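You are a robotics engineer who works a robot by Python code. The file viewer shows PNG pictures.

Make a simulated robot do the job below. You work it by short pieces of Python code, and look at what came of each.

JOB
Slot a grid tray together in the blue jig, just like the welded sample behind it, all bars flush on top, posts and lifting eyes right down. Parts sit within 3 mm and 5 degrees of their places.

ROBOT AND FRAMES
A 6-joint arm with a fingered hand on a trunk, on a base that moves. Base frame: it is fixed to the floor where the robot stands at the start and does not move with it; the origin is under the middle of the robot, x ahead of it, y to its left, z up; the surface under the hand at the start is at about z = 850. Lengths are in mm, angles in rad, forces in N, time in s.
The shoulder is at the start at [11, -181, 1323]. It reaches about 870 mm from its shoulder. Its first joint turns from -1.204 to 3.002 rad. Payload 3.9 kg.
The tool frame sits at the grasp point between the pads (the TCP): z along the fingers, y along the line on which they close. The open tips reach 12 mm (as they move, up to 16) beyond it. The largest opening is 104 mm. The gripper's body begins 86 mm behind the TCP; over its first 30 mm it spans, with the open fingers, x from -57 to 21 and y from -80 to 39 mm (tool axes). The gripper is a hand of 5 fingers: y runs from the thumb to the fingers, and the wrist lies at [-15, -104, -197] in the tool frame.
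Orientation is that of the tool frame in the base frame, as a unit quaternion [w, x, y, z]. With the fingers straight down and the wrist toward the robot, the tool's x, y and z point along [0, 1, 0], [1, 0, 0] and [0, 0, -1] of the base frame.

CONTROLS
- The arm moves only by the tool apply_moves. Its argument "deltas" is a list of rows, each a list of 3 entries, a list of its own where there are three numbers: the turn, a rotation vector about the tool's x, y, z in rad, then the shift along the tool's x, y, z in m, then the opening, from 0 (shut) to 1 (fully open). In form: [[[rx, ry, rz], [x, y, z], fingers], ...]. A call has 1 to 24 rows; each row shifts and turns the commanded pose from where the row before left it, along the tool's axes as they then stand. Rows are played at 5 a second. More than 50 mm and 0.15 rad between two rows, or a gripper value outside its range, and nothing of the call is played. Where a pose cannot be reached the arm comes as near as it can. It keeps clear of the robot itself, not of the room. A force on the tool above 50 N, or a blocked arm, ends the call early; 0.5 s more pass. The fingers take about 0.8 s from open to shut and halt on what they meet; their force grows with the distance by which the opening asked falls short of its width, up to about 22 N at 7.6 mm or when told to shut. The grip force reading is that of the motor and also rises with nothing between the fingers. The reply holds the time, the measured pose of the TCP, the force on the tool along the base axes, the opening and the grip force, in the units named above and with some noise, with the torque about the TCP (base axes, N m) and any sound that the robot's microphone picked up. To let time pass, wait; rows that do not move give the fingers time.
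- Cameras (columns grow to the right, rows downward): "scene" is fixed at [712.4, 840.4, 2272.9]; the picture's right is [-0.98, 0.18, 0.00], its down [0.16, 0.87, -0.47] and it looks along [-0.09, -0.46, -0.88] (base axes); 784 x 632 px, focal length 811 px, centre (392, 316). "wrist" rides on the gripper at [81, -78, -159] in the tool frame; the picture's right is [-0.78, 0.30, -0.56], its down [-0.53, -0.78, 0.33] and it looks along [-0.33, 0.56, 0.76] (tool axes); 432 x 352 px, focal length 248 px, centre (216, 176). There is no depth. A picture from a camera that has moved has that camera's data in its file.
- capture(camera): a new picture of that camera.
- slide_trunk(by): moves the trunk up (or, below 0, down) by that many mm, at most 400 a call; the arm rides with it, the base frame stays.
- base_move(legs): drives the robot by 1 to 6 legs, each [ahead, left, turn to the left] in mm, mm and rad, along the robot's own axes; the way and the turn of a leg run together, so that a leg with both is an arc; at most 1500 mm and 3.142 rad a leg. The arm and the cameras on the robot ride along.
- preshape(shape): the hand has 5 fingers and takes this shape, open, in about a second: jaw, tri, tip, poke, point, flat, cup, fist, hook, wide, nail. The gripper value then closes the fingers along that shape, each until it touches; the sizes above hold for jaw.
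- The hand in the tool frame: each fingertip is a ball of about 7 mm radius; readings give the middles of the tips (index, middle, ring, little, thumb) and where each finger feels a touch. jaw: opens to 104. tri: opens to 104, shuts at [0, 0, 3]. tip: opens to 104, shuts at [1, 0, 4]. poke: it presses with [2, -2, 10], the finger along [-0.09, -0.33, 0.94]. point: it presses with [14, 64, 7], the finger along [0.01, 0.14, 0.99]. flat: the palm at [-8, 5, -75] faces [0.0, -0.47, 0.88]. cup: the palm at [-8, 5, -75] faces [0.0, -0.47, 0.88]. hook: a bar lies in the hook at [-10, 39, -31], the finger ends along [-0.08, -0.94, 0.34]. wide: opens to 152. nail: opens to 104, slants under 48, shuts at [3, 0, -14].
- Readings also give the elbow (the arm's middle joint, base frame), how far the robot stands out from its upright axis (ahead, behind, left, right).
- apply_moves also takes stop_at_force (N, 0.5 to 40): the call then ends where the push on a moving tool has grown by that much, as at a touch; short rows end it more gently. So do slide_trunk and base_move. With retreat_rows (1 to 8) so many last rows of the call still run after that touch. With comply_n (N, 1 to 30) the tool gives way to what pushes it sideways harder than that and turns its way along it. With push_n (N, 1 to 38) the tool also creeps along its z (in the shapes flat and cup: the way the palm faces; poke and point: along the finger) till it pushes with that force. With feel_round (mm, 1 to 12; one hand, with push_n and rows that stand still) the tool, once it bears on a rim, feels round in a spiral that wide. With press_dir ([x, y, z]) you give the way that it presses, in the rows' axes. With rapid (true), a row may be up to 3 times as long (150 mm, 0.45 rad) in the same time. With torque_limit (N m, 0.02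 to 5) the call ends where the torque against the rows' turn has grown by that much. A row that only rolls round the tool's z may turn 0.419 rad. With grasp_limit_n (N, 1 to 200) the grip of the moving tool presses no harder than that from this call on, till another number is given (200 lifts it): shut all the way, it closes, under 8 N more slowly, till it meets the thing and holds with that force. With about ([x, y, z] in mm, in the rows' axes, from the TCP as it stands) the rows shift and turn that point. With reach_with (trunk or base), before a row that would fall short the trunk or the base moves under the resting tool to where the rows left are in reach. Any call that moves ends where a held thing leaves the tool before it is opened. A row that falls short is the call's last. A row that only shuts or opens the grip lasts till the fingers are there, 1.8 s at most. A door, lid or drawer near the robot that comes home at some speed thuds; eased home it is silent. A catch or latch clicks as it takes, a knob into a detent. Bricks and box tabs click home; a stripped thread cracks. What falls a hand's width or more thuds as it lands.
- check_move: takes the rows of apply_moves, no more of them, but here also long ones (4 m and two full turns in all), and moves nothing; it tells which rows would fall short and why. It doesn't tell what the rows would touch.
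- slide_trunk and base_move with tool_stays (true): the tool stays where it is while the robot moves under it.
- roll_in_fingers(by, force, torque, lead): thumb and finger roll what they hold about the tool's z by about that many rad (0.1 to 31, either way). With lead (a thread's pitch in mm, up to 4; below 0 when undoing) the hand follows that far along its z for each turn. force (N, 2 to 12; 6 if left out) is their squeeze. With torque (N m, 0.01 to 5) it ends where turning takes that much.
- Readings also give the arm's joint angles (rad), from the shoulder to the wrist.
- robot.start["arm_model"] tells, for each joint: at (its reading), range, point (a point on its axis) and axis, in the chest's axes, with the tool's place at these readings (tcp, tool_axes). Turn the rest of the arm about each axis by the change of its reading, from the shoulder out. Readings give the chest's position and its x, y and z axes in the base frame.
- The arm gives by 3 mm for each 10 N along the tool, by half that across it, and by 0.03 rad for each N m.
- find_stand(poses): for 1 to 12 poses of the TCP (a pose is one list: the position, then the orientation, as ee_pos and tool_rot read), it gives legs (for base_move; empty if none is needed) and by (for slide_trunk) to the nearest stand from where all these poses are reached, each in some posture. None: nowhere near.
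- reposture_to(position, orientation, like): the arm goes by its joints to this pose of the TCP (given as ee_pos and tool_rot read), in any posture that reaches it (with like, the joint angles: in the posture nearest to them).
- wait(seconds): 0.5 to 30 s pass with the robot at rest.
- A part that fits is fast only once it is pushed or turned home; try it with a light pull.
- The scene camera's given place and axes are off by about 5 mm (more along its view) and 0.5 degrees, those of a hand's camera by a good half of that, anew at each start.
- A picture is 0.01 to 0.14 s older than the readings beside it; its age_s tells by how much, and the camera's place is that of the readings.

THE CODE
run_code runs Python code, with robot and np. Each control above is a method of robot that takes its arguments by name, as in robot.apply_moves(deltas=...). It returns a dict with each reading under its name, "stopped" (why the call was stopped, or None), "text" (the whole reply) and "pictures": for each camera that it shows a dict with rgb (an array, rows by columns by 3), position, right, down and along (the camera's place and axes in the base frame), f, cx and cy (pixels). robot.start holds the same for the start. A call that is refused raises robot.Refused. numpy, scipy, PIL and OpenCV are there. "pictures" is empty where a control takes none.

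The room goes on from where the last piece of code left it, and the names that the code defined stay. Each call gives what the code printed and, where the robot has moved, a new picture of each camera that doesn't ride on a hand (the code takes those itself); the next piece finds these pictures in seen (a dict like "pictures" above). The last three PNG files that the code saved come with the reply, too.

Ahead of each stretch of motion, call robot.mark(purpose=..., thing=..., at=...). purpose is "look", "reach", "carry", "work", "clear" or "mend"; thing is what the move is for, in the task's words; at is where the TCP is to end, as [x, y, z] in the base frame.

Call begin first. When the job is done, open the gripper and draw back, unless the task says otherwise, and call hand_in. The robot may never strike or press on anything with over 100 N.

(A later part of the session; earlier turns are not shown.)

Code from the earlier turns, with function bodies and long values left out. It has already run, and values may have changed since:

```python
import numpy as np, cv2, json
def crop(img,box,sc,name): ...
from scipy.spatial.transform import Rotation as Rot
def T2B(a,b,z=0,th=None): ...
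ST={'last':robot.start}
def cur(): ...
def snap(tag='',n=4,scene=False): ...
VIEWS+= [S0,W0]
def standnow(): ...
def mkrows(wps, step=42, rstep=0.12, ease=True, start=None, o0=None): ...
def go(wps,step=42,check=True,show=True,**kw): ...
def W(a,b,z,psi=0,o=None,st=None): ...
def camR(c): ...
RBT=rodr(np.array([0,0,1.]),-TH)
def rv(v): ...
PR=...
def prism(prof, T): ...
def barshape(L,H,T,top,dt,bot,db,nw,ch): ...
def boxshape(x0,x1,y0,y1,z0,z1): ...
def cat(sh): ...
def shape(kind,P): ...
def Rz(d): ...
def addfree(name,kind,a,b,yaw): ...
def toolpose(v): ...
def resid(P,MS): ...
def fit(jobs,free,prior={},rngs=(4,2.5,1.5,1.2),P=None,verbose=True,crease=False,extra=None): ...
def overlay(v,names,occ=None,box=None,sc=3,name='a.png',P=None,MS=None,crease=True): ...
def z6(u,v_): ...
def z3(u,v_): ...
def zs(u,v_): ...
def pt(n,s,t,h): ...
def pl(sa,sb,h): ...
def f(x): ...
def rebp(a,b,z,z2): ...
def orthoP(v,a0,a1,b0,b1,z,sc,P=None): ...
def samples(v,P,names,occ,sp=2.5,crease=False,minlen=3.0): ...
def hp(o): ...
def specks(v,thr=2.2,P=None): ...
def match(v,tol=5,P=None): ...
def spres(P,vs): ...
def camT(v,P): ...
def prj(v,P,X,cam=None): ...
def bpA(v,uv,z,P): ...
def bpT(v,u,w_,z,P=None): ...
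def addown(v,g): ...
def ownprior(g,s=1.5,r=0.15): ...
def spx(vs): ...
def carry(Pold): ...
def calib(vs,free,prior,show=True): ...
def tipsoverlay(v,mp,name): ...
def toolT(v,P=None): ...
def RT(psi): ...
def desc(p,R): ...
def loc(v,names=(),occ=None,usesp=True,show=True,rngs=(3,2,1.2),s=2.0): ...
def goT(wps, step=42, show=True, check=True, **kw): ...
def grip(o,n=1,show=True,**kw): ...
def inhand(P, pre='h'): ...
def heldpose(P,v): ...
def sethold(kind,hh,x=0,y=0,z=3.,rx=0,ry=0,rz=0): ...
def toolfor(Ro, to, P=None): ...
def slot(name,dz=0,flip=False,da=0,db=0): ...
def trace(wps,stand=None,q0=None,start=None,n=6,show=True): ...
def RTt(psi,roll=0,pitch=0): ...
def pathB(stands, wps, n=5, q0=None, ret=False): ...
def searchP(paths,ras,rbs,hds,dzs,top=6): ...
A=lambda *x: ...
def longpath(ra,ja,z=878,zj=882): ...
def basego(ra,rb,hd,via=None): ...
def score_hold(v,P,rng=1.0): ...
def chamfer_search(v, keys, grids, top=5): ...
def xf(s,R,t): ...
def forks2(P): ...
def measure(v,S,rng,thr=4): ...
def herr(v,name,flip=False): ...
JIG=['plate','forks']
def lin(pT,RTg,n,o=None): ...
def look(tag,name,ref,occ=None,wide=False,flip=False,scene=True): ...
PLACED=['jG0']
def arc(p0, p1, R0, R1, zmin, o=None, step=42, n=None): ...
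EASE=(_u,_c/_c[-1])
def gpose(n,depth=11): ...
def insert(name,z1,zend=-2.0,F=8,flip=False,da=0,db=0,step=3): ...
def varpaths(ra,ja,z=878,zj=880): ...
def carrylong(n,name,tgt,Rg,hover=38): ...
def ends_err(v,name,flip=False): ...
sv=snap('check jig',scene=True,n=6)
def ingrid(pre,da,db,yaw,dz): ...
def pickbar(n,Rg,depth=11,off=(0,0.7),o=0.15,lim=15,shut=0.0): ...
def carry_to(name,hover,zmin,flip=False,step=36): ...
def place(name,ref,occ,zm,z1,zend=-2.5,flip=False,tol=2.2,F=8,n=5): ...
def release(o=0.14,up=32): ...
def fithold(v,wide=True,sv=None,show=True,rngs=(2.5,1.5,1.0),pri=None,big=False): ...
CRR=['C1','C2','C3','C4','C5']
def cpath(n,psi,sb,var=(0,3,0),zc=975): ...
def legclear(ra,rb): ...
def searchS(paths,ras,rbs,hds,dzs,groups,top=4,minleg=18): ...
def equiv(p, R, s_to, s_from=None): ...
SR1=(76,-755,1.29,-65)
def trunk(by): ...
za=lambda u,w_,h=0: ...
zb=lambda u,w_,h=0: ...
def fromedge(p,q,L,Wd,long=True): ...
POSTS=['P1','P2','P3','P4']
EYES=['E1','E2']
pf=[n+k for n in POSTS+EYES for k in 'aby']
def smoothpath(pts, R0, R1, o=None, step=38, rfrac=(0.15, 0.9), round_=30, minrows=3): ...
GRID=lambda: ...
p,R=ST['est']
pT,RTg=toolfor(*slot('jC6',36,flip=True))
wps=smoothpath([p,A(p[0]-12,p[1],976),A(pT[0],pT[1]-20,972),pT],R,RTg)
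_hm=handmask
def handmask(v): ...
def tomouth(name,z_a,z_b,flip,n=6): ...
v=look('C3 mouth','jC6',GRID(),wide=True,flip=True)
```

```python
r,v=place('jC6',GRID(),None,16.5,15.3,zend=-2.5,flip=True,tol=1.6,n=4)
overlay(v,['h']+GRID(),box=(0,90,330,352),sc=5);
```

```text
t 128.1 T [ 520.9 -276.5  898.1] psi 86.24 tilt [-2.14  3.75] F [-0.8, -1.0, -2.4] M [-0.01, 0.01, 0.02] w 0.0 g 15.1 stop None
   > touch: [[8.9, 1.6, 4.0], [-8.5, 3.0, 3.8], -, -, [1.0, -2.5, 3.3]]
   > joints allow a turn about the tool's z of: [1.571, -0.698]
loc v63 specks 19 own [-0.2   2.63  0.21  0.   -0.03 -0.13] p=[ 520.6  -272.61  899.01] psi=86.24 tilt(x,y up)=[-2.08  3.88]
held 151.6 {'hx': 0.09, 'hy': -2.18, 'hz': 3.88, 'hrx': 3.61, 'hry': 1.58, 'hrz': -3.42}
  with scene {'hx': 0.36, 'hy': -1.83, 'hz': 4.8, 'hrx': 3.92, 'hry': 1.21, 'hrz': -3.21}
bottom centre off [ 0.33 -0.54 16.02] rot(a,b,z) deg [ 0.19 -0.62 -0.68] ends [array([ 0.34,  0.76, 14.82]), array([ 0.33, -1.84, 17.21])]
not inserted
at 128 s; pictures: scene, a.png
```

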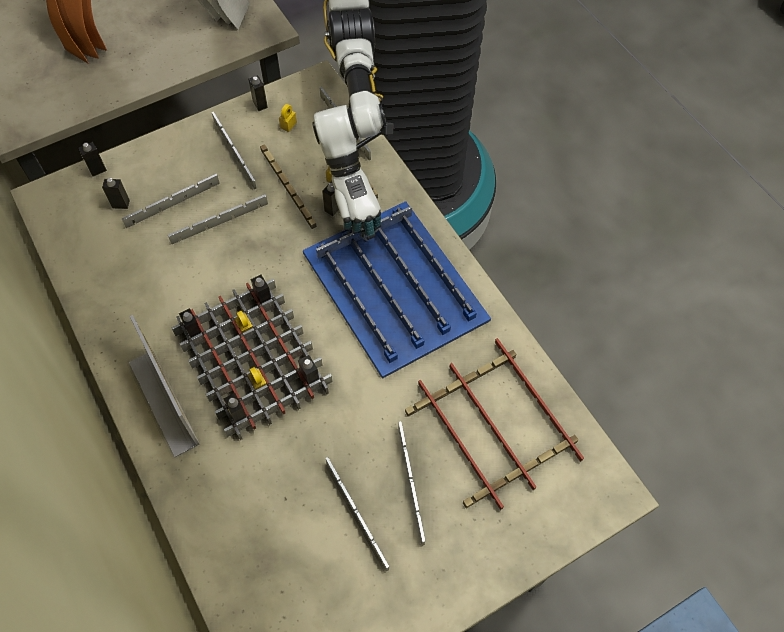

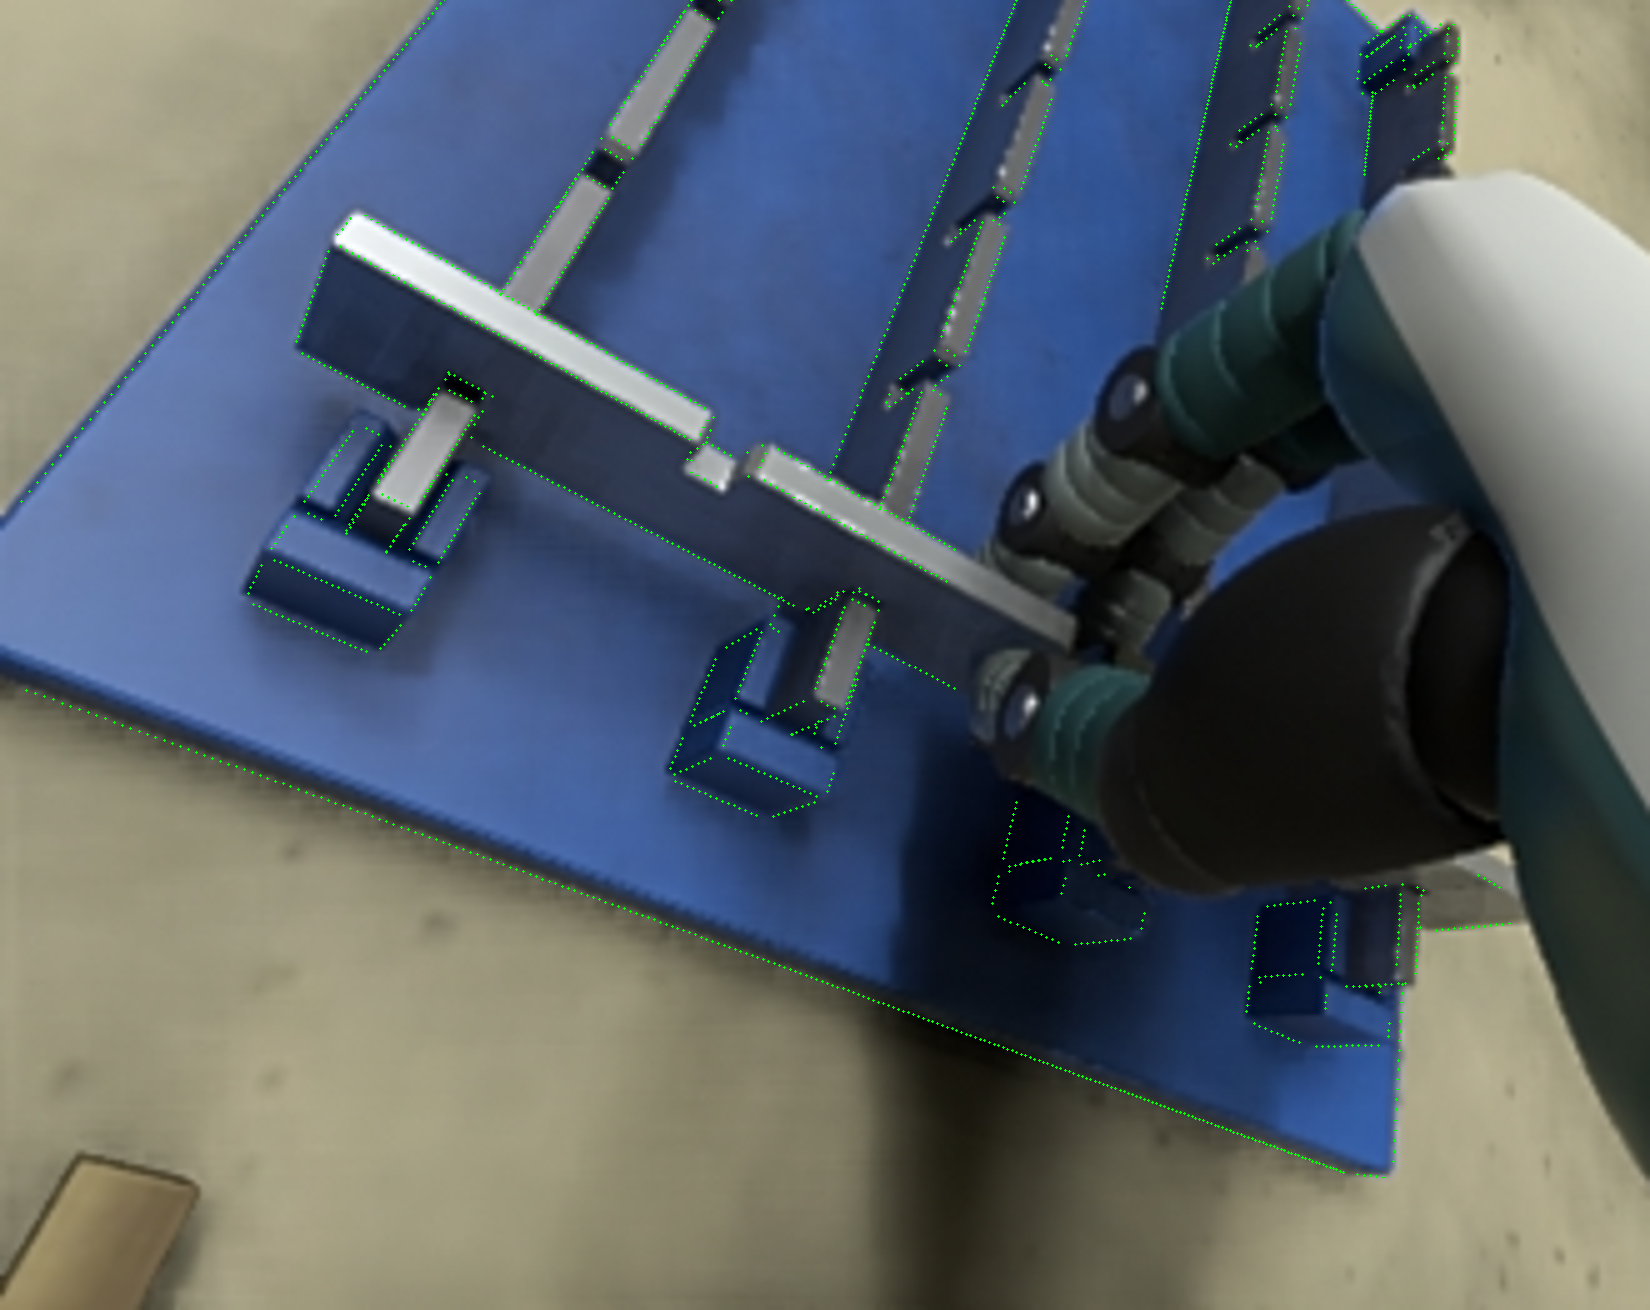

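```python
PR['hrz']+=0.2
r=insert('jC6',15.2,-2.5,F=8,flip=True,step=2.5)
v=look('C3 in','jC6',GRID(),flip=True)
overlay(v,['h']+GRID(),box=(0,90,330,352),sc=5);
```

```text
t 130.4 T [ 520.9 -273.9  883.7] psi 87.04 tilt [-1.81  3.67] F [-0.4, -2.0, 1.2] M [-0.02, 0.03, -0.01] w 0.0 g 14.5 stop None
   > touch: [[9.5, 0.4, 3.6], [-8.5, 1.6, 3.2], -, -, [1.1, -2.4, 2.8]]
   > joints allow a turn about the tool's z of: [1.571, -0.698]
loc v65 specks 10 own [ 0.83  0.97  0.02  0.14 -0.07  0.13] p=[ 520.66 -272.05  883.23] psi=87.07 tilt(x,y up)=[-1.8   3.76]
held 121.1 {'hx': 0.16, 'hy': -2.49, 'hz': 3.74, 'hrx': 3.8, 'hry': 2.02, 'hrz': -3.25}
  with scene {'hx': 0.37, 'hy': -2.1, 'hz': 4.69, 'hrx': 4.01, 'hry': 1.87, 'hrz': -3.16}
bottom centre off [ 0.12 -0.37  0.35] rot(a,b,z) deg [-0.08  0.11  0.02] ends [array([ 0.12, -0.41,  0.56]), array([ 0.12, -0.33,  0.14])]
at 130 s; pictures: scene, a.png
```

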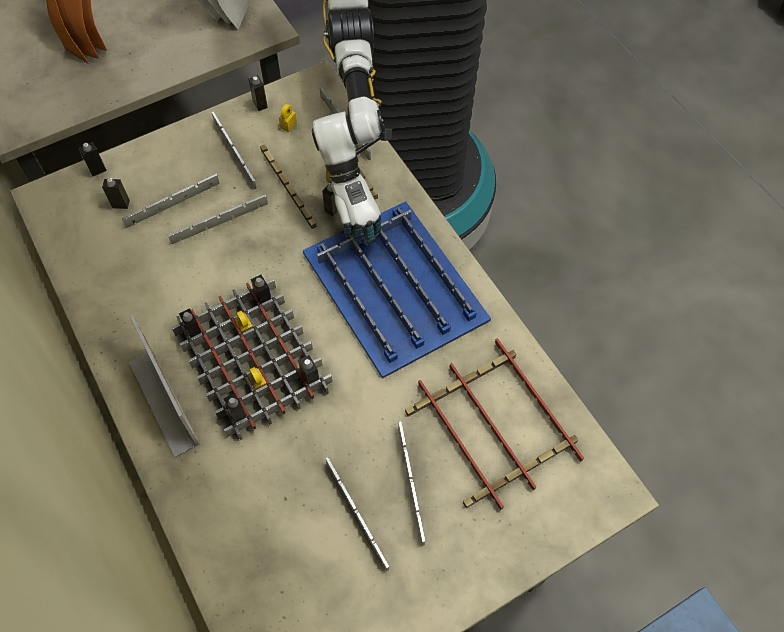

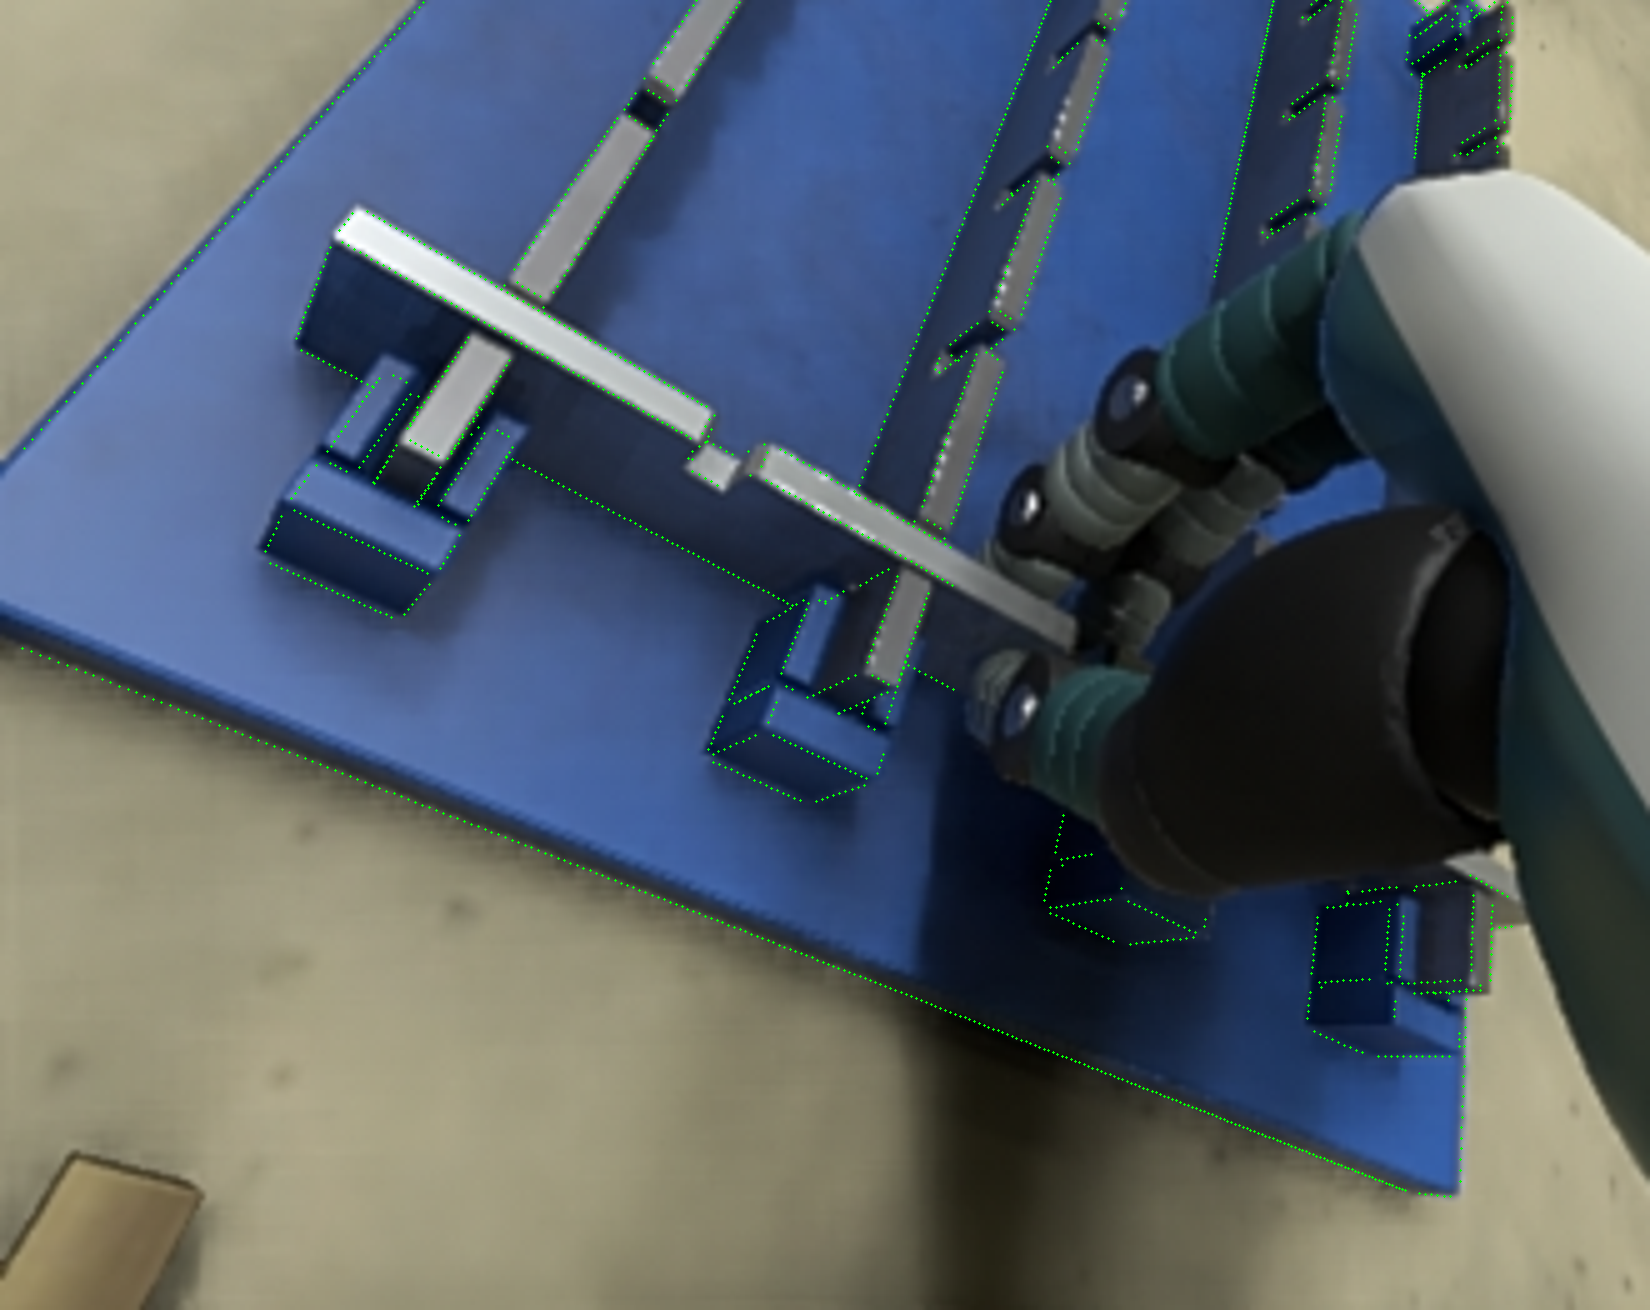

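```python
p,R=release(); PLACED.append('jC6'); CRR.remove('C3')
tgt,y=gpose('C2',14); Rg=RT(y+90)
robot.mark(purpose='reach',thing='cross bar',at=T2B(*tgt).tolist())
ph=A(tgt[0]-25,tgt[1],965); pe,Re=equiv(ph,Rg,SR1[:3]+(standnow()[3],)); print(desc(pe,Re))
wps=smoothpath([p,A(p[0],p[1],968),pe],R,Re,0.17,rfrac=(0.2,1))
print(trace(wps,n=1,show=False))
r=goT(wps)
r=basego(*SR1[:3]); print(r['text'])
```

```text
t 132.6 T [ 520.7 -273.7  884.2] psi 87.15 tilt [-1.91  3.54] F [-0.5, -0.7, 0.6] M [0.02, -0.02, -0.01] w 15.0 g 0.0 stop None
   > mean force: [0.39, -0.67, -0.36]
   > joints allow a turn about the tool's z of: [1.571, -0.698]
[[8.6, 15.2, 3.9], [-8.4, 13.5, 4.0], [-24.9, -7.1, -57.2], [-36.5, -8.2, -64.5], [0.6, -15.7, 3.2]]
p=[ 817.89 -726.16  965.  ] psi=85.05 tilt(x,y up)=[0. 0.]
(np.float64(0.39018408912316616), array([-0.15957215,  1.54294955,  0.        ,  1.20851939,  2.10897881,
       -0.92438207, -0.89794455]))
CHECK would fall short: row 18, 19 (row 18: the arm can't take that pose from this posture; short by 12.0 mm and 0.0 rad; another posture of the arm reaches the last pose; with reach_with the robot looks for a place from which the rows are in reach)
fingertips at the last pose, as now bent (base frame): [[1003.0, -398.0, 963.0], [1019.0, -395.0, 963.0], [1041.0, -411.0, 1024.0], [1052.0, -409.0, 1031.0], [1019.0, -426.0, 964.0]]
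t 136.3 T [ 513.4 -245.8  880.5] psi 90.13 tilt [-3.62  0.76] F [6.7, -14.6, 4.3] M [-0.16, -0.08, 0.11] w 49.5 g 0.0 stop stopped in leg 1: the force on the tool passed its limit at 52 N (the readings are from after the stop); the commanded pose is now the measured one
   > touch: [-, -, -, -, [1.5, -31.5, 2.9]]
   > stops so far: 1, the hardest at 52 N
   > stopped in leg 1: the force on the tool passed its limit at 52 N (the readings are from after the stop); the commanded pose is now the measured one
stand [  75.4  -786.77    1.22  -62.  ] p=[ 490.35 -209.9   880.49] psi=90.57 tilt(x,y up)=[-1.48  3.65]
t: 136.3
ee_pos: [566.2, -58.4, 880.5]
tool_rot: [0.03, -0.172, 0.985, 0.012]
force: [6.7, -14.6, 4.3]
ft_torque: [-0.16, -0.08, 0.11]
gripper_width: 49.5
grasp_force: 0.0
shape: tri
fingertips: [[9.0, 34.3, 3.7], [-7.5, 33.7, 4.2], [-25.0, -6.8, -55.1], [-36.7, -8.4, -61.7], [1.9, -33.0, 3.5]]
touch: [-, -, -, -, [1.5, -31.5, 2.9]]
joint angles: [0.757, 0.045, 0.0, 1.122, 0.218, -1.222, -0.396]
elbow: [533.4, -457.4, 1032.6]
trunk travel left (down, up): [-363.0, 94.0]
robot x, y, heading: [336.2, -715.3, 1.568]
stands out: [727.0, 308.0, 284.0, 309.0]
chest position: [338.8, -741.0, 1259.3]
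chest axes: [[0.0024, 0.9997, -0.0237], [-1.0, 0.0025, 0.003], [0.0031, 0.0237, 0.9997]]
stops so far: 1, the hardest at 52 N
stopped in leg 1: the force on the tool passed its limit at 52 N (the readings are from after the stop); the commanded pose is now the measured one
at 136 s; hardest force stop 52 N; pictures: scene
```

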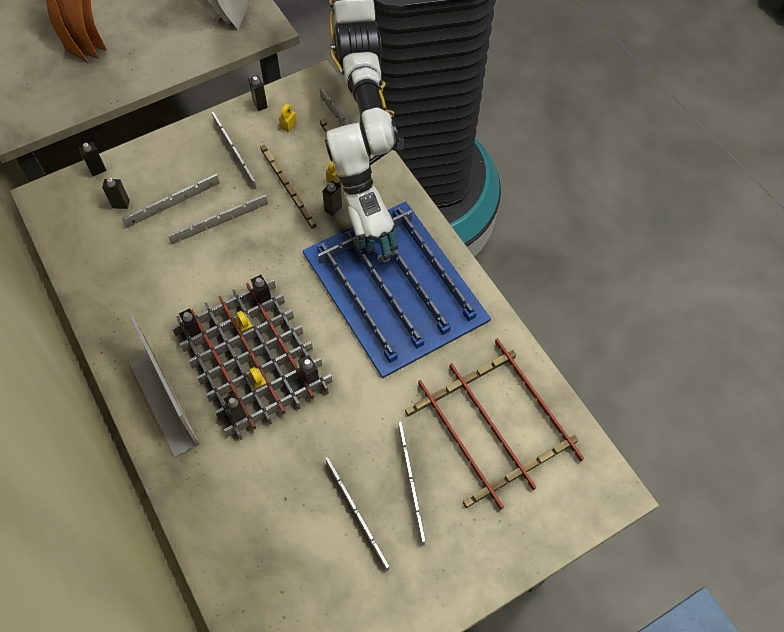

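```python
class Abort(Exception): pass
_goT=goT
def goT(*a_,**k):
    r=_goT(*a_,**k)
    if r is None: raise Abort('reach check failed; nothing more is played')
    if r['stopped'] and 'stop_at_force' not in k: raise Abort('stopped: '+r['stopped'])
    return r
_basego=basego
def basego(*a_,**k):
    z=ST['last']['ee_pos'][2]
    if z<915: raise Abort('hand too low to drive')
    r=_basego(*a_,**k)
    if r['stopped']: raise Abort('stopped: '+r['stopped'])
    return r
p,R=cur(); ST['est']=(RBT@p,RBT@R); p,R=ST['est']; ST['open']=0.48
robot.mark(purpose='mend',thing='hand caught on the cross bar',at=T2B(*(p+A(2,-10,60))).tolist())
r=goT([(p+A(1,-8,0),R,0.48,4),(p+A(2,-10,12),R,0.48,6),(p+A(2,-10,60),R,0.4,20)],stop_at_force=15)
print(r['chest axes'],r['robot x, y, heading'])
v=snap('after bump'); loc(v,GRID(),s=3,rngs=(4,2,1.2))
overlay(v,GRID(),box=(0,0,330,352),sc=4)
sv=snap('after bump',scene=True); overlay(sv,GRID()+['P1','E1'],box=(295,150,500,385),sc=6,name='b.png');
```

```text
t 140.2 T [ 513.4 -249.8  940.2] psi 89.93 tilt [-3.28  1.53] F [0.3, 0.2, 0.1] M [-0.01, 0.0, 0.02] w 41.6 g 0.0 stop None
   > joints allow a turn about the tool's z of: [1.92, -0.873]
   > stops so far: 1, the hardest at 52 N
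[[0.003, 0.9996, -0.0268], [-1.0, 0.003, 0.0022], [0.0022, 0.0267, 0.9996]] [336.2, -715.3, 1.566]
loc v67 specks 17 own [1.28 1.5  0.27 0.14 0.   0.02] p=[ 514.33 -247.18  939.6 ] psi=89.98 tilt(x,y up)=[-3.26  1.64]
at 140 s; pictures: scene, a.png, b.png
```

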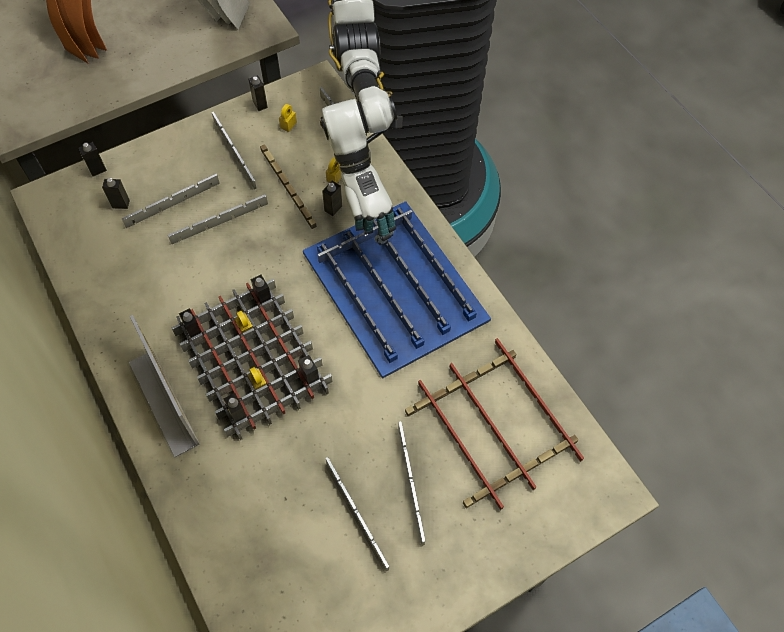

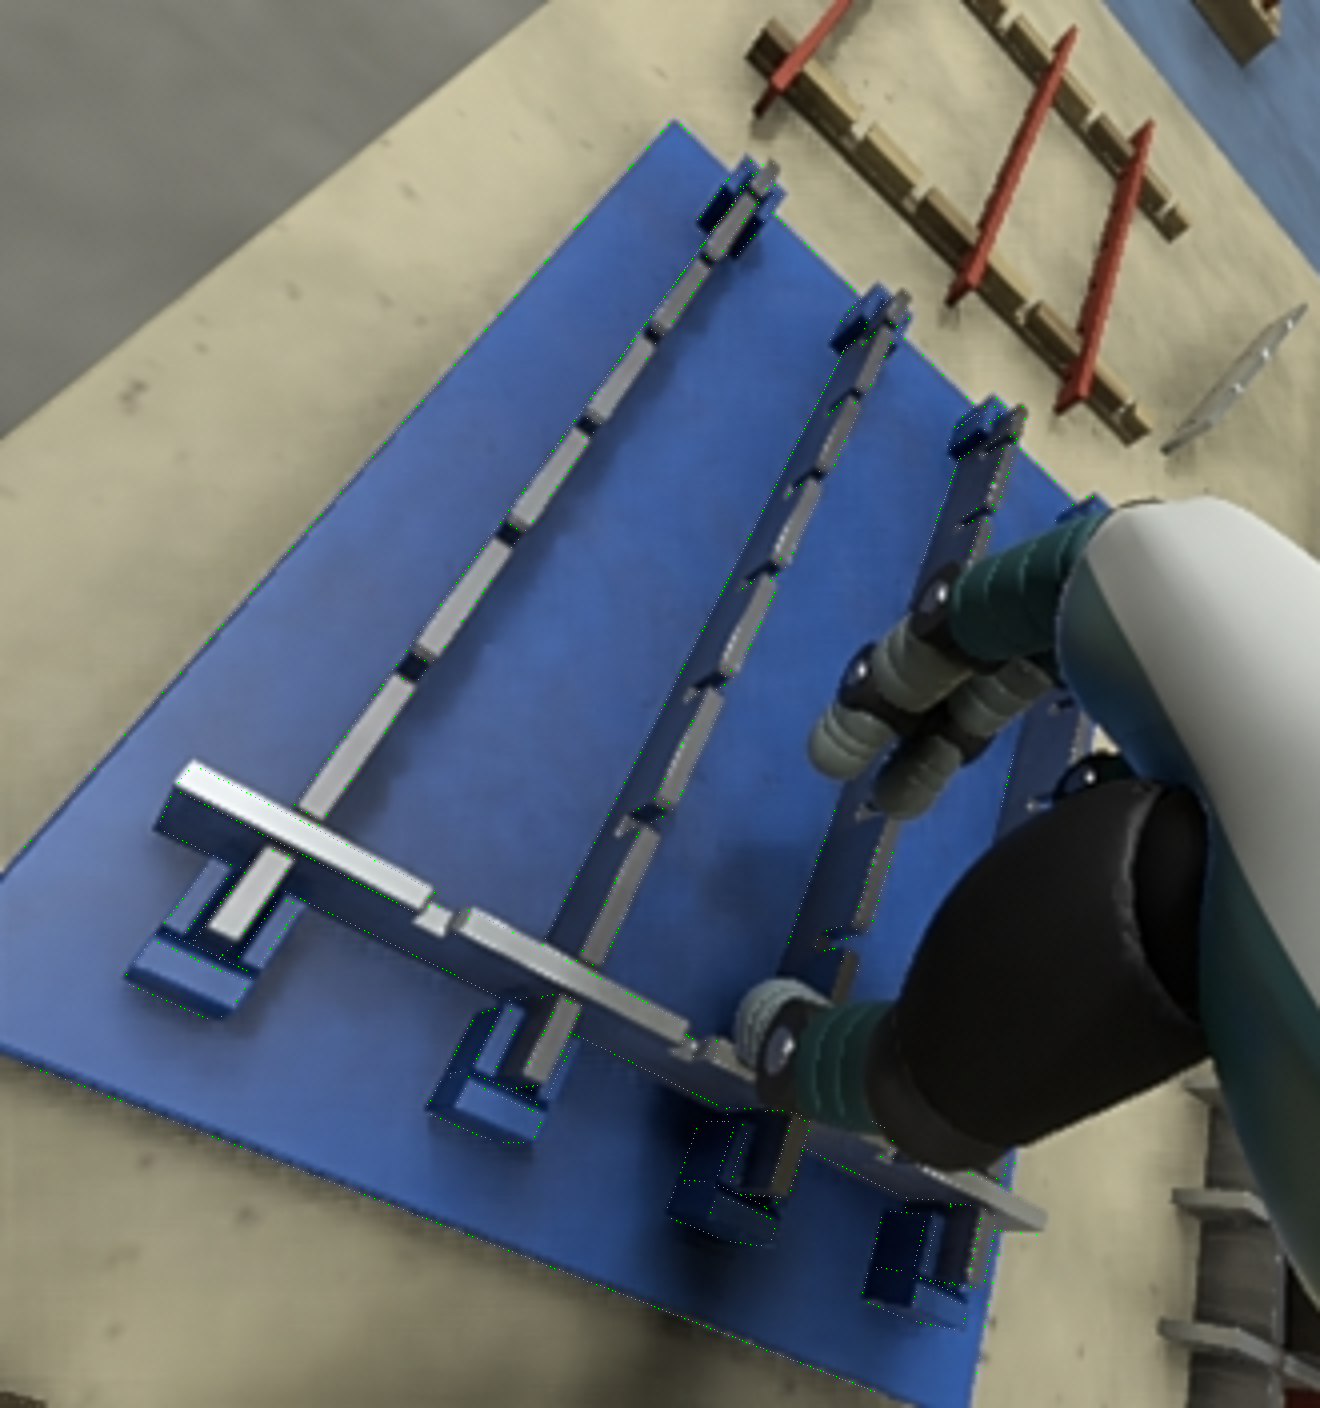

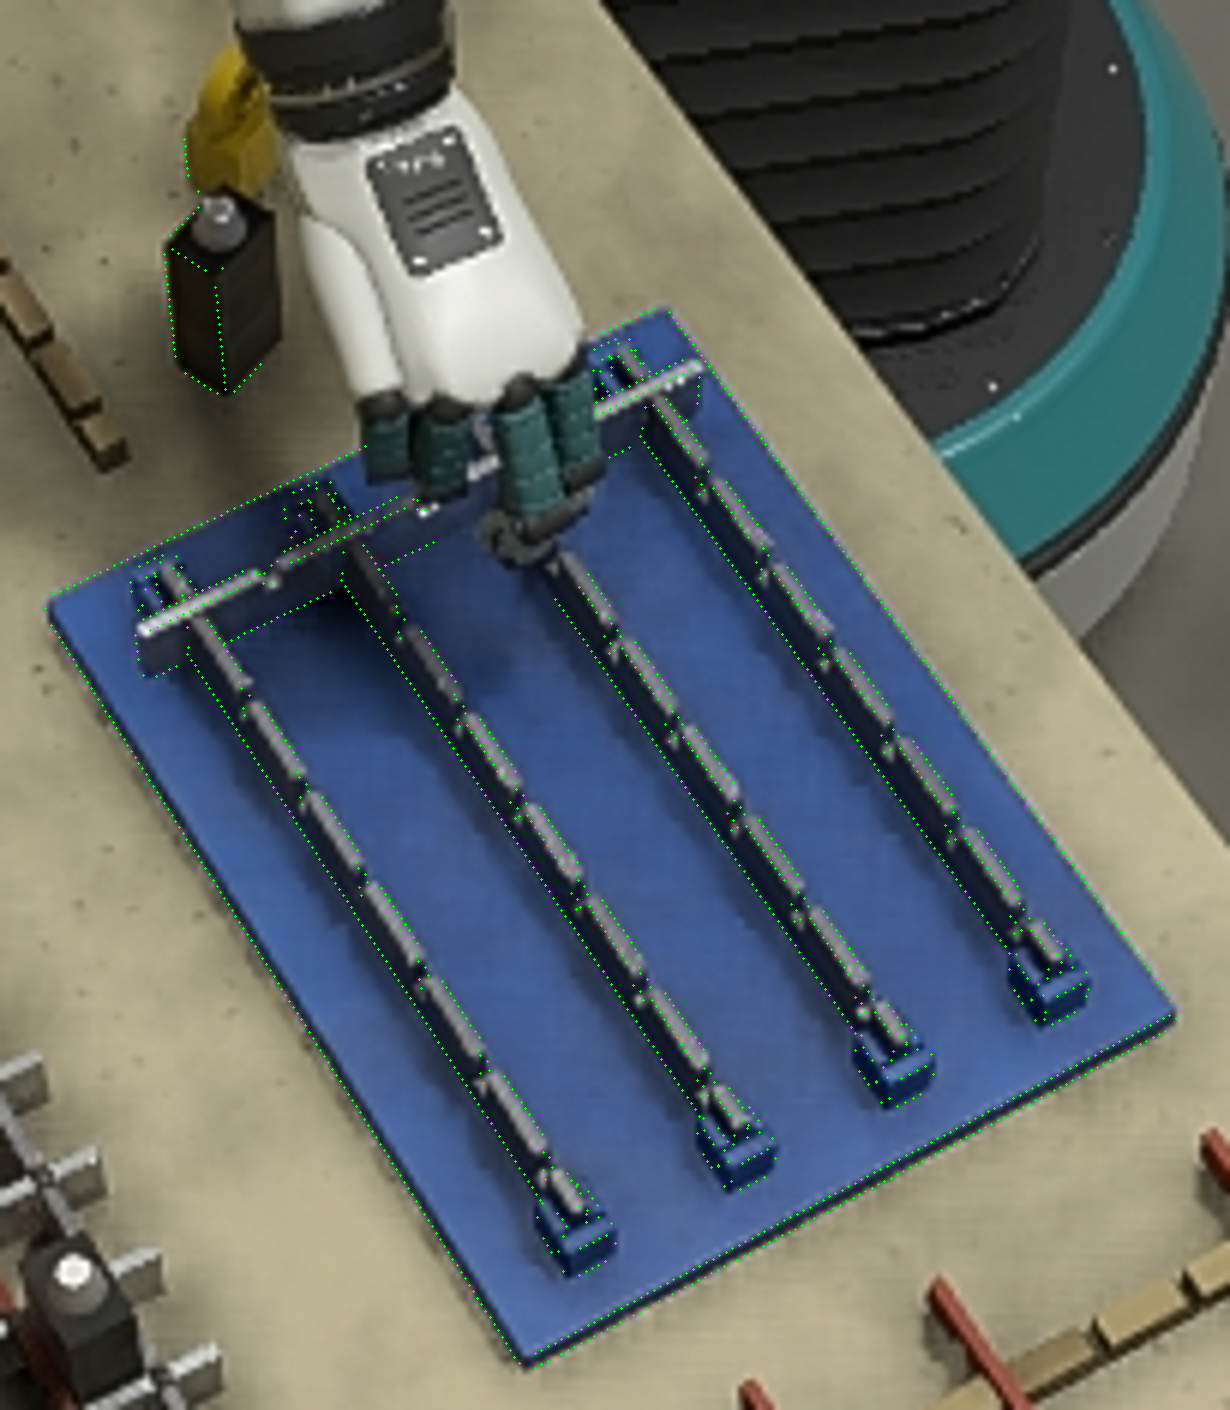

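```python
for i in (1,12,43,56,58,59,65,67): print(i,VIEWS[i]['r']['chest axes'][0],VIEWS[i]['r']['chest axes'][1],VIEWS[i]['r']['robot x, y, heading'])
sn=tuple(float(x) for x in standnow()); print(sn)
paths=[cpath('C2',92,-234,zc=970),cpath('C1',88,-194,zc=970),cpath('C4',180,-154,zc=970)]
for s_ in (sn,SR1): print([pathB([s_],p_).round(2).tolist() for p_ in paths])
tgt,y=gpose('C2',14); Rg=RT(y+90); p,R=ST['est']
wps=smoothpath([p,A(p[0]+15,p[1]-10,972),A(tgt[0]-30,tgt[1]+20,968),tgt+A(0,0,32)],R,Rg,0.17)+[(tgt,Rg,0.17)]
print(trace(wps,n=1,show=False)); print(robot.check_move(deltas=mkrows(wps,start=ST['est']))['text'][:300])
```

```text
1 [1.0, 0.0, -0.0053] [0.0, 1.0, 0.0011] [1.4, -0.9, 0.001]
12 [0.7975, 0.6033, -0.0033] [-0.6033, 0.7975, 0.0053] [-250.5, 332.0, 0.646]
43 [0.7986, 0.6018, -0.004] [-0.6018, 0.7986, 0.0048] [-137.2, 329.0, 0.649]
56 [0.0618, 0.9978, -0.0253] [-0.9981, 0.0619, 0.0045] [344.2, -750.3, 1.509]
58 [0.0618, 0.9978, -0.0254] [-0.9981, 0.0619, 0.0049] [344.2, -750.4, 1.509]
59 [0.0618, 0.9977, -0.0272] [-0.9981, 0.0619, 0.0021] [344.2, -750.4, 1.509]
65 [0.0619, 0.9977, -0.0263] [-0.9981, 0.062, 0.002] [344.2, -750.4, 1.507]
67 [0.003, 0.9996, -0.0268] [-1.0, 0.003, 0.0022] [336.2, -715.3, 1.566]
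(75.39815881577655, -786.7653065858909, 1.2221701373571172, -61.799999999999955)
[[[-0.54, 0.33, 0.47, 0.41]], [[0.55, 0.61, 0.42, 0.21]], [[-0.06, -0.15, -0.59, -0.77]]]
[[[0.2, 0.27, 0.36, 0.3]], [[0.66, 0.61, 0.45, 0.43]], [[0.17, 0.16, 0.2, 0.3]]]
(np.float64(-0.036315648641500886), array([ 0.95085976,  0.85510551,  0.        ,  0.37573539,  1.08870467,
       -1.26829655, -1.28762936]))
every row is in reach
fingertips at the last pose, as now bent (base frame): [[952.0, -232.0, 870.0], [968.0, -225.0, 870.0], [997.0, -251.0, 929.0], [1007.0, -248.0, 936.0], [982.0, -280.0, 871.0]]
at 140 s; pictures: scene
```

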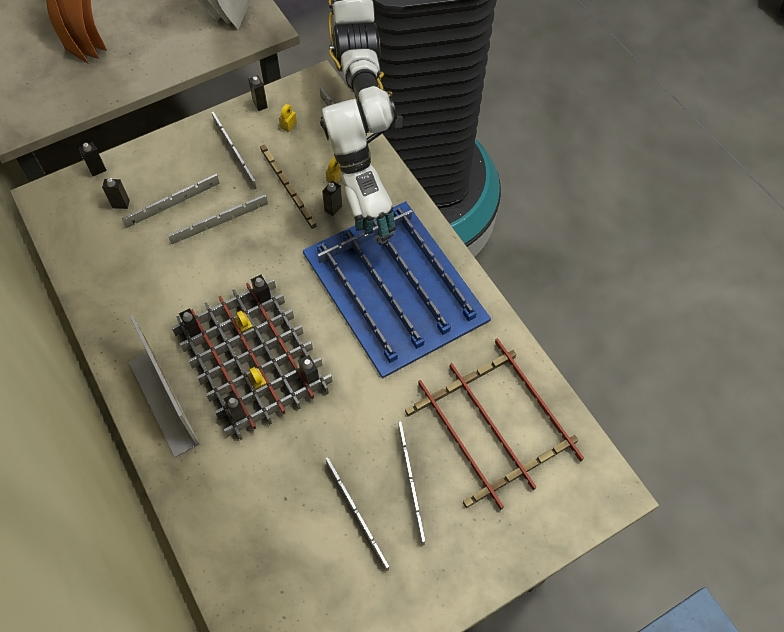

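```python
robot.mark(purpose='reach',thing='cross bar',at=T2B(*tgt).tolist())
basego(*SR1[:3])
p,R=ST['est']
wps=smoothpath([p,A(p[0]+30,p[1]-30,972),A(tgt[0]-30,tgt[1]+20,965),tgt+A(0,0,32)],R,Rg,0.17)
r=goT(wps)
def hoverfit(n,others,occ=None):
    v=snap(n+' hover'); loc(v,others,(occ or others)+[n],s=3,rngs=(4,2,1.2)); fit([(v,[n],(occ or others)+[n])],[n+'a',n+'b',n+'y'],{n+'a':2,n+'b':2,n+'y':2},rngs=(2.5,1.5,1),crease=True); return v
v=hoverfit('C2',['C1','C4']); print(tgt)
overlay(v,CRR,box=(0,0,330,352),sc=3);
```

```text
t 141.8 T [ 477.  -188.7  939. ] psi 93.88 tilt [-3.31  1.3 ] F [-0.6, 0.5, 0.1] M [0.03, 0.02, -0.02] w 41.6 g 0.0 stop None
   > stops so far: 1, the hardest at 52 N
stand [  74.17 -756.37    1.29  -62.7 ] p=[ 474.29 -187.4   939.6 ] psi=93.99 tilt(x,y up)=[-3.26  1.64]
t 146.7 T [ 831.7 -566.8  903.8] psi 92.45 tilt [-0.14 -0.49] F [-0.2, 0.1, -0.3] M [-0.04, -0.03, -0.03] w 16.1 g 0.0 stop None
   > joints allow a turn about the tool's z of: [0.524, -0.175]
   > stops so far: 1, the hardest at 52 N
loc v69 specks 53 own [-0.3   3.63 -0.28  0.08 -0.03 -0.03] p=[ 831.49 -563.9   903.22] psi=92.40 tilt(x,y up)=[-0.04 -0.36]
Traceback (most recent call last):
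  File "code87", line 9, in <module>
    v=hoverfit('C2',['C1','C4']); print(tgt)
  File "code87", line 8, in hoverfit
    v=snap(n+' hover'); loc(v,others,(occ or others)+[n],s=3,rngs=(4,2,1.2)); fit([(v,[n],(occ or others)+[n])],[n+'a',n+'b',n+'y'],{n+'a':2,n+'b':2,n+'y':2},rngs=(2.5,1.5,1),crease=True); return v
                                                                              ~~~^^^^^^^^^^^^^^^^^^^^^^^^^^^^^^^^^^^^^^^^^^^^^^^^^^^^^^^^^^^^^^^^^^^^^^^^^^^^^^^^^^^^^^^^^^^^^^^^^^^^^^^^^^
  File "code22", line 151, in fit
    r0=resid(P,MS); p0=pri(P); J=np.zeros((len(r0)+len(p0),len(free)))
  File "code22", line 141, in resid
    return np.concatenate(o)
           ~~~~~~~~~~~~~~^^^
ValueError: need at least one array to concatenate
at 147 s; pictures: scene
```

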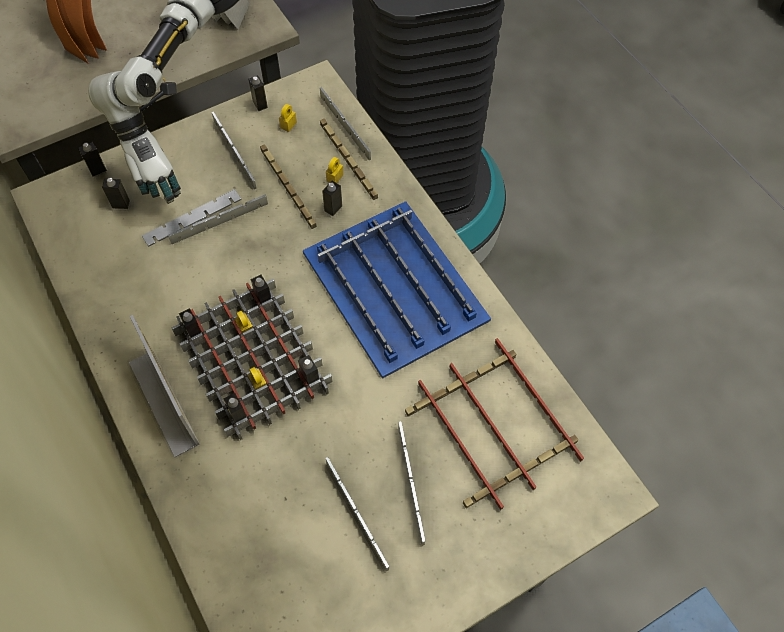

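```python
v=VIEWS[-1]; print(ST['last']['text'])
crop(v['rgb'],(0,0,432,352),3,'a.png')
sv=snap('fallen',scene=True); overlay(sv,['C1','C4']+POSTS+EYES,box=(70,100,300,270),sc=6,name='b.png')
print([np.round(w_[0]) for w_ in wps]); 
trace(wps,q0=[0.8,0.0,0,1.2,0.2,-1.3,-0.4],start=(A(474.3,-187.4,939.6),wps[0][1]),n=1);
```

```text
t: 146.7
ee_pos: [974.1, -253.3, 903.8]
tool_rot: [0.002, -0.192, 0.981, -0.004]
force: [-0.2, 0.1, -0.3]
ft_torque: [-0.04, -0.03, -0.03]
gripper_width: 16.1
grasp_force: 0.0
shape: tri
fingertips: [[8.2, 15.6, 4.2], [-9.4, 16.3, 3.9], [-25.0, -6.8, -55.1], [-36.7, -8.4, -61.7], [0.0, -16.9, 3.3]]
joint angles: [0.339, 1.164, 0.0, 0.941, 1.576, -1.21, -0.984]
elbow: [806.7, -567.4, 1144.3]
joints allow a turn about the tool's z of: [0.524, -0.175]
trunk travel left (down, up): [-363.0, 94.0]
robot x, y, heading: [324.9, -687.2, 1.636]
stands out: [448.0, 302.0, 284.0, 776.0]
chest position: [332.6, -710.0, 1258.8]
chest axes: [[-0.0653, 0.9975, -0.0253], [-0.9979, -0.0652, 0.0048], [0.0031, 0.0255, 0.9997]]
stops so far: 1, the hardest at 52 N
[array([ 477., -190.,  942.]), array([ 483., -196.,  949.]), array([ 494., -207.,  960.]), array([ 511., -225.,  970.]), array([ 533., -249.,  971.]), array([ 558., -277.,  971.]), array([ 583., -305.,  970.]), array([ 608., -332.,  970.]), array([ 632., -360.,  969.]), array([ 657., -387.,  968.]), array([ 682., -415.,  968.]), array([ 707., -442.,  967.]), array([ 732., -470.,  967.]), array([ 757., -497.,  966.]), array([ 781., -525.,  965.]), array([ 803., -546.,  953.]), array([ 815., -555.,  932.]), array([ 823., -561.,  916.]), array([ 828., -564.,  906.]), array([ 830., -565.,  902.])]
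[ 477. -190.  942.] [ 0.79  0.06  0.    1.26  0.23 -1.38 -0.36] err 0.0 mg 0.46 col 93 elbow [ 343. -558. 1040.]
[ 483. -196.  949.] [ 0.78  0.08  0.    1.3   0.25 -1.41 -0.36] err 0.0 mg 0.48 col 95 elbow [ 349. -561. 1039.]
[ 494. -207.  960.] [ 0.77  0.11  0.    1.35  0.28 -1.45 -0.36] err 0.0 mg 0.51 col 97 elbow [ 359. -567. 1038.]
[ 511. -225.  970.] [ 0.75  0.17  0.    1.41  0.34 -1.49 -0.35] err 0.0 mg 0.51 col 101 elbow [ 375. -578. 1035.]
[ 533. -249.  971.] [ 0.71  0.25  0.    1.48  0.42 -1.52 -0.34] err 0.0 mg 0.49 col 108 elbow [ 398. -599. 1029.]
[ 558. -277.  971.] [ 0.66  0.35  0.    1.54  0.53 -1.53 -0.32] err 0.0 mg 0.48 col 120 elbow [ 424. -625. 1026.]
[ 583. -305.  970.] [ 0.6   0.47  0.    1.59  0.64 -1.51 -0.3 ] err 0.0 mg 0.49 col 136 elbow [ 451. -655. 1027.]
[ 608. -332.  970.] [ 0.55  0.59  0.    1.62  0.76 -1.48 -0.29] err 0.0 mg 0.53 col 153 elbow [ 478. -687. 1034.]
[ 632. -360.  969.] [ 0.48  0.71  0.    1.63  0.88 -1.43 -0.28] err 0.0 mg 0.58 col 172 elbow [ 502. -721. 1046.]
[ 657. -387.  968.] [ 0.41  0.84  0.    1.63  1.01 -1.35 -0.28] err 0.0 mg 0.65 col 193 elbow [ 525. -755. 1065.]
[ 682. -415.  968.] [ 0.34  0.97  0.    1.61  1.15 -1.27 -0.3 ] err 0.0 mg 0.74 col 215 elbow [ 543. -786. 1089.]
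[ 707. -442.  967.] [ 0.26  1.1   0.    1.58  1.29 -1.18 -0.35] err 0.0 mg 0.83 col 235 elbow [ 558. -814. 1118.]
[ 732. -470.  967.] [ 0.17  1.22  0.    1.52  1.45 -1.09 -0.42] err 0.0 mg 0.92 col 254 elbow [ 568. -834. 1149.]
[ 757. -497.  966.] [ 0.1   1.32  0.    1.44  1.61 -1.03 -0.53] err 0.0 mg 0.98 col 270 elbow [ 575. -847. 1177.]
[ 781. -525.  965.] [ 0.06  1.38  0.    1.34  1.74 -1.01 -0.66] err 0.0 mg 0.99 col 279 elbow [ 578. -852. 1194.]
[ 803. -546.  953.] [ 0.11  1.34  0.    1.22  1.75 -1.08 -0.77] err 0.0 mg 0.93 col 273 elbow [ 576. -847. 1183.]
[ 815. -555.  932.] [ 0.21  1.25  0.    1.11  1.68 -1.14 -0.86] err 0.0 mg 0.87 col 261 elbow [ 572. -834. 1161.]
[ 823. -561.  916.] [ 0.28  1.2   0.    1.02  1.62 -1.18 -0.93] err 0.0 mg 0.83 col 253 elbow [ 569. -821. 1147.]
[ 828. -564.  906.] [ 0.33  1.16  0.    0.95  1.58 -1.2  -0.97] err 0.0 mg 0.81 col 248 elbow [ 567. -811. 1141.]
[ 830. -565.  902.] [ 0.36  1.15  0.    0.92  1.57 -1.21 -0.99] err 0.0 mg 0.8 col 247 elbow [ 567. -807. 1138.]
at 147 s; pictures: a.png, b.png
```

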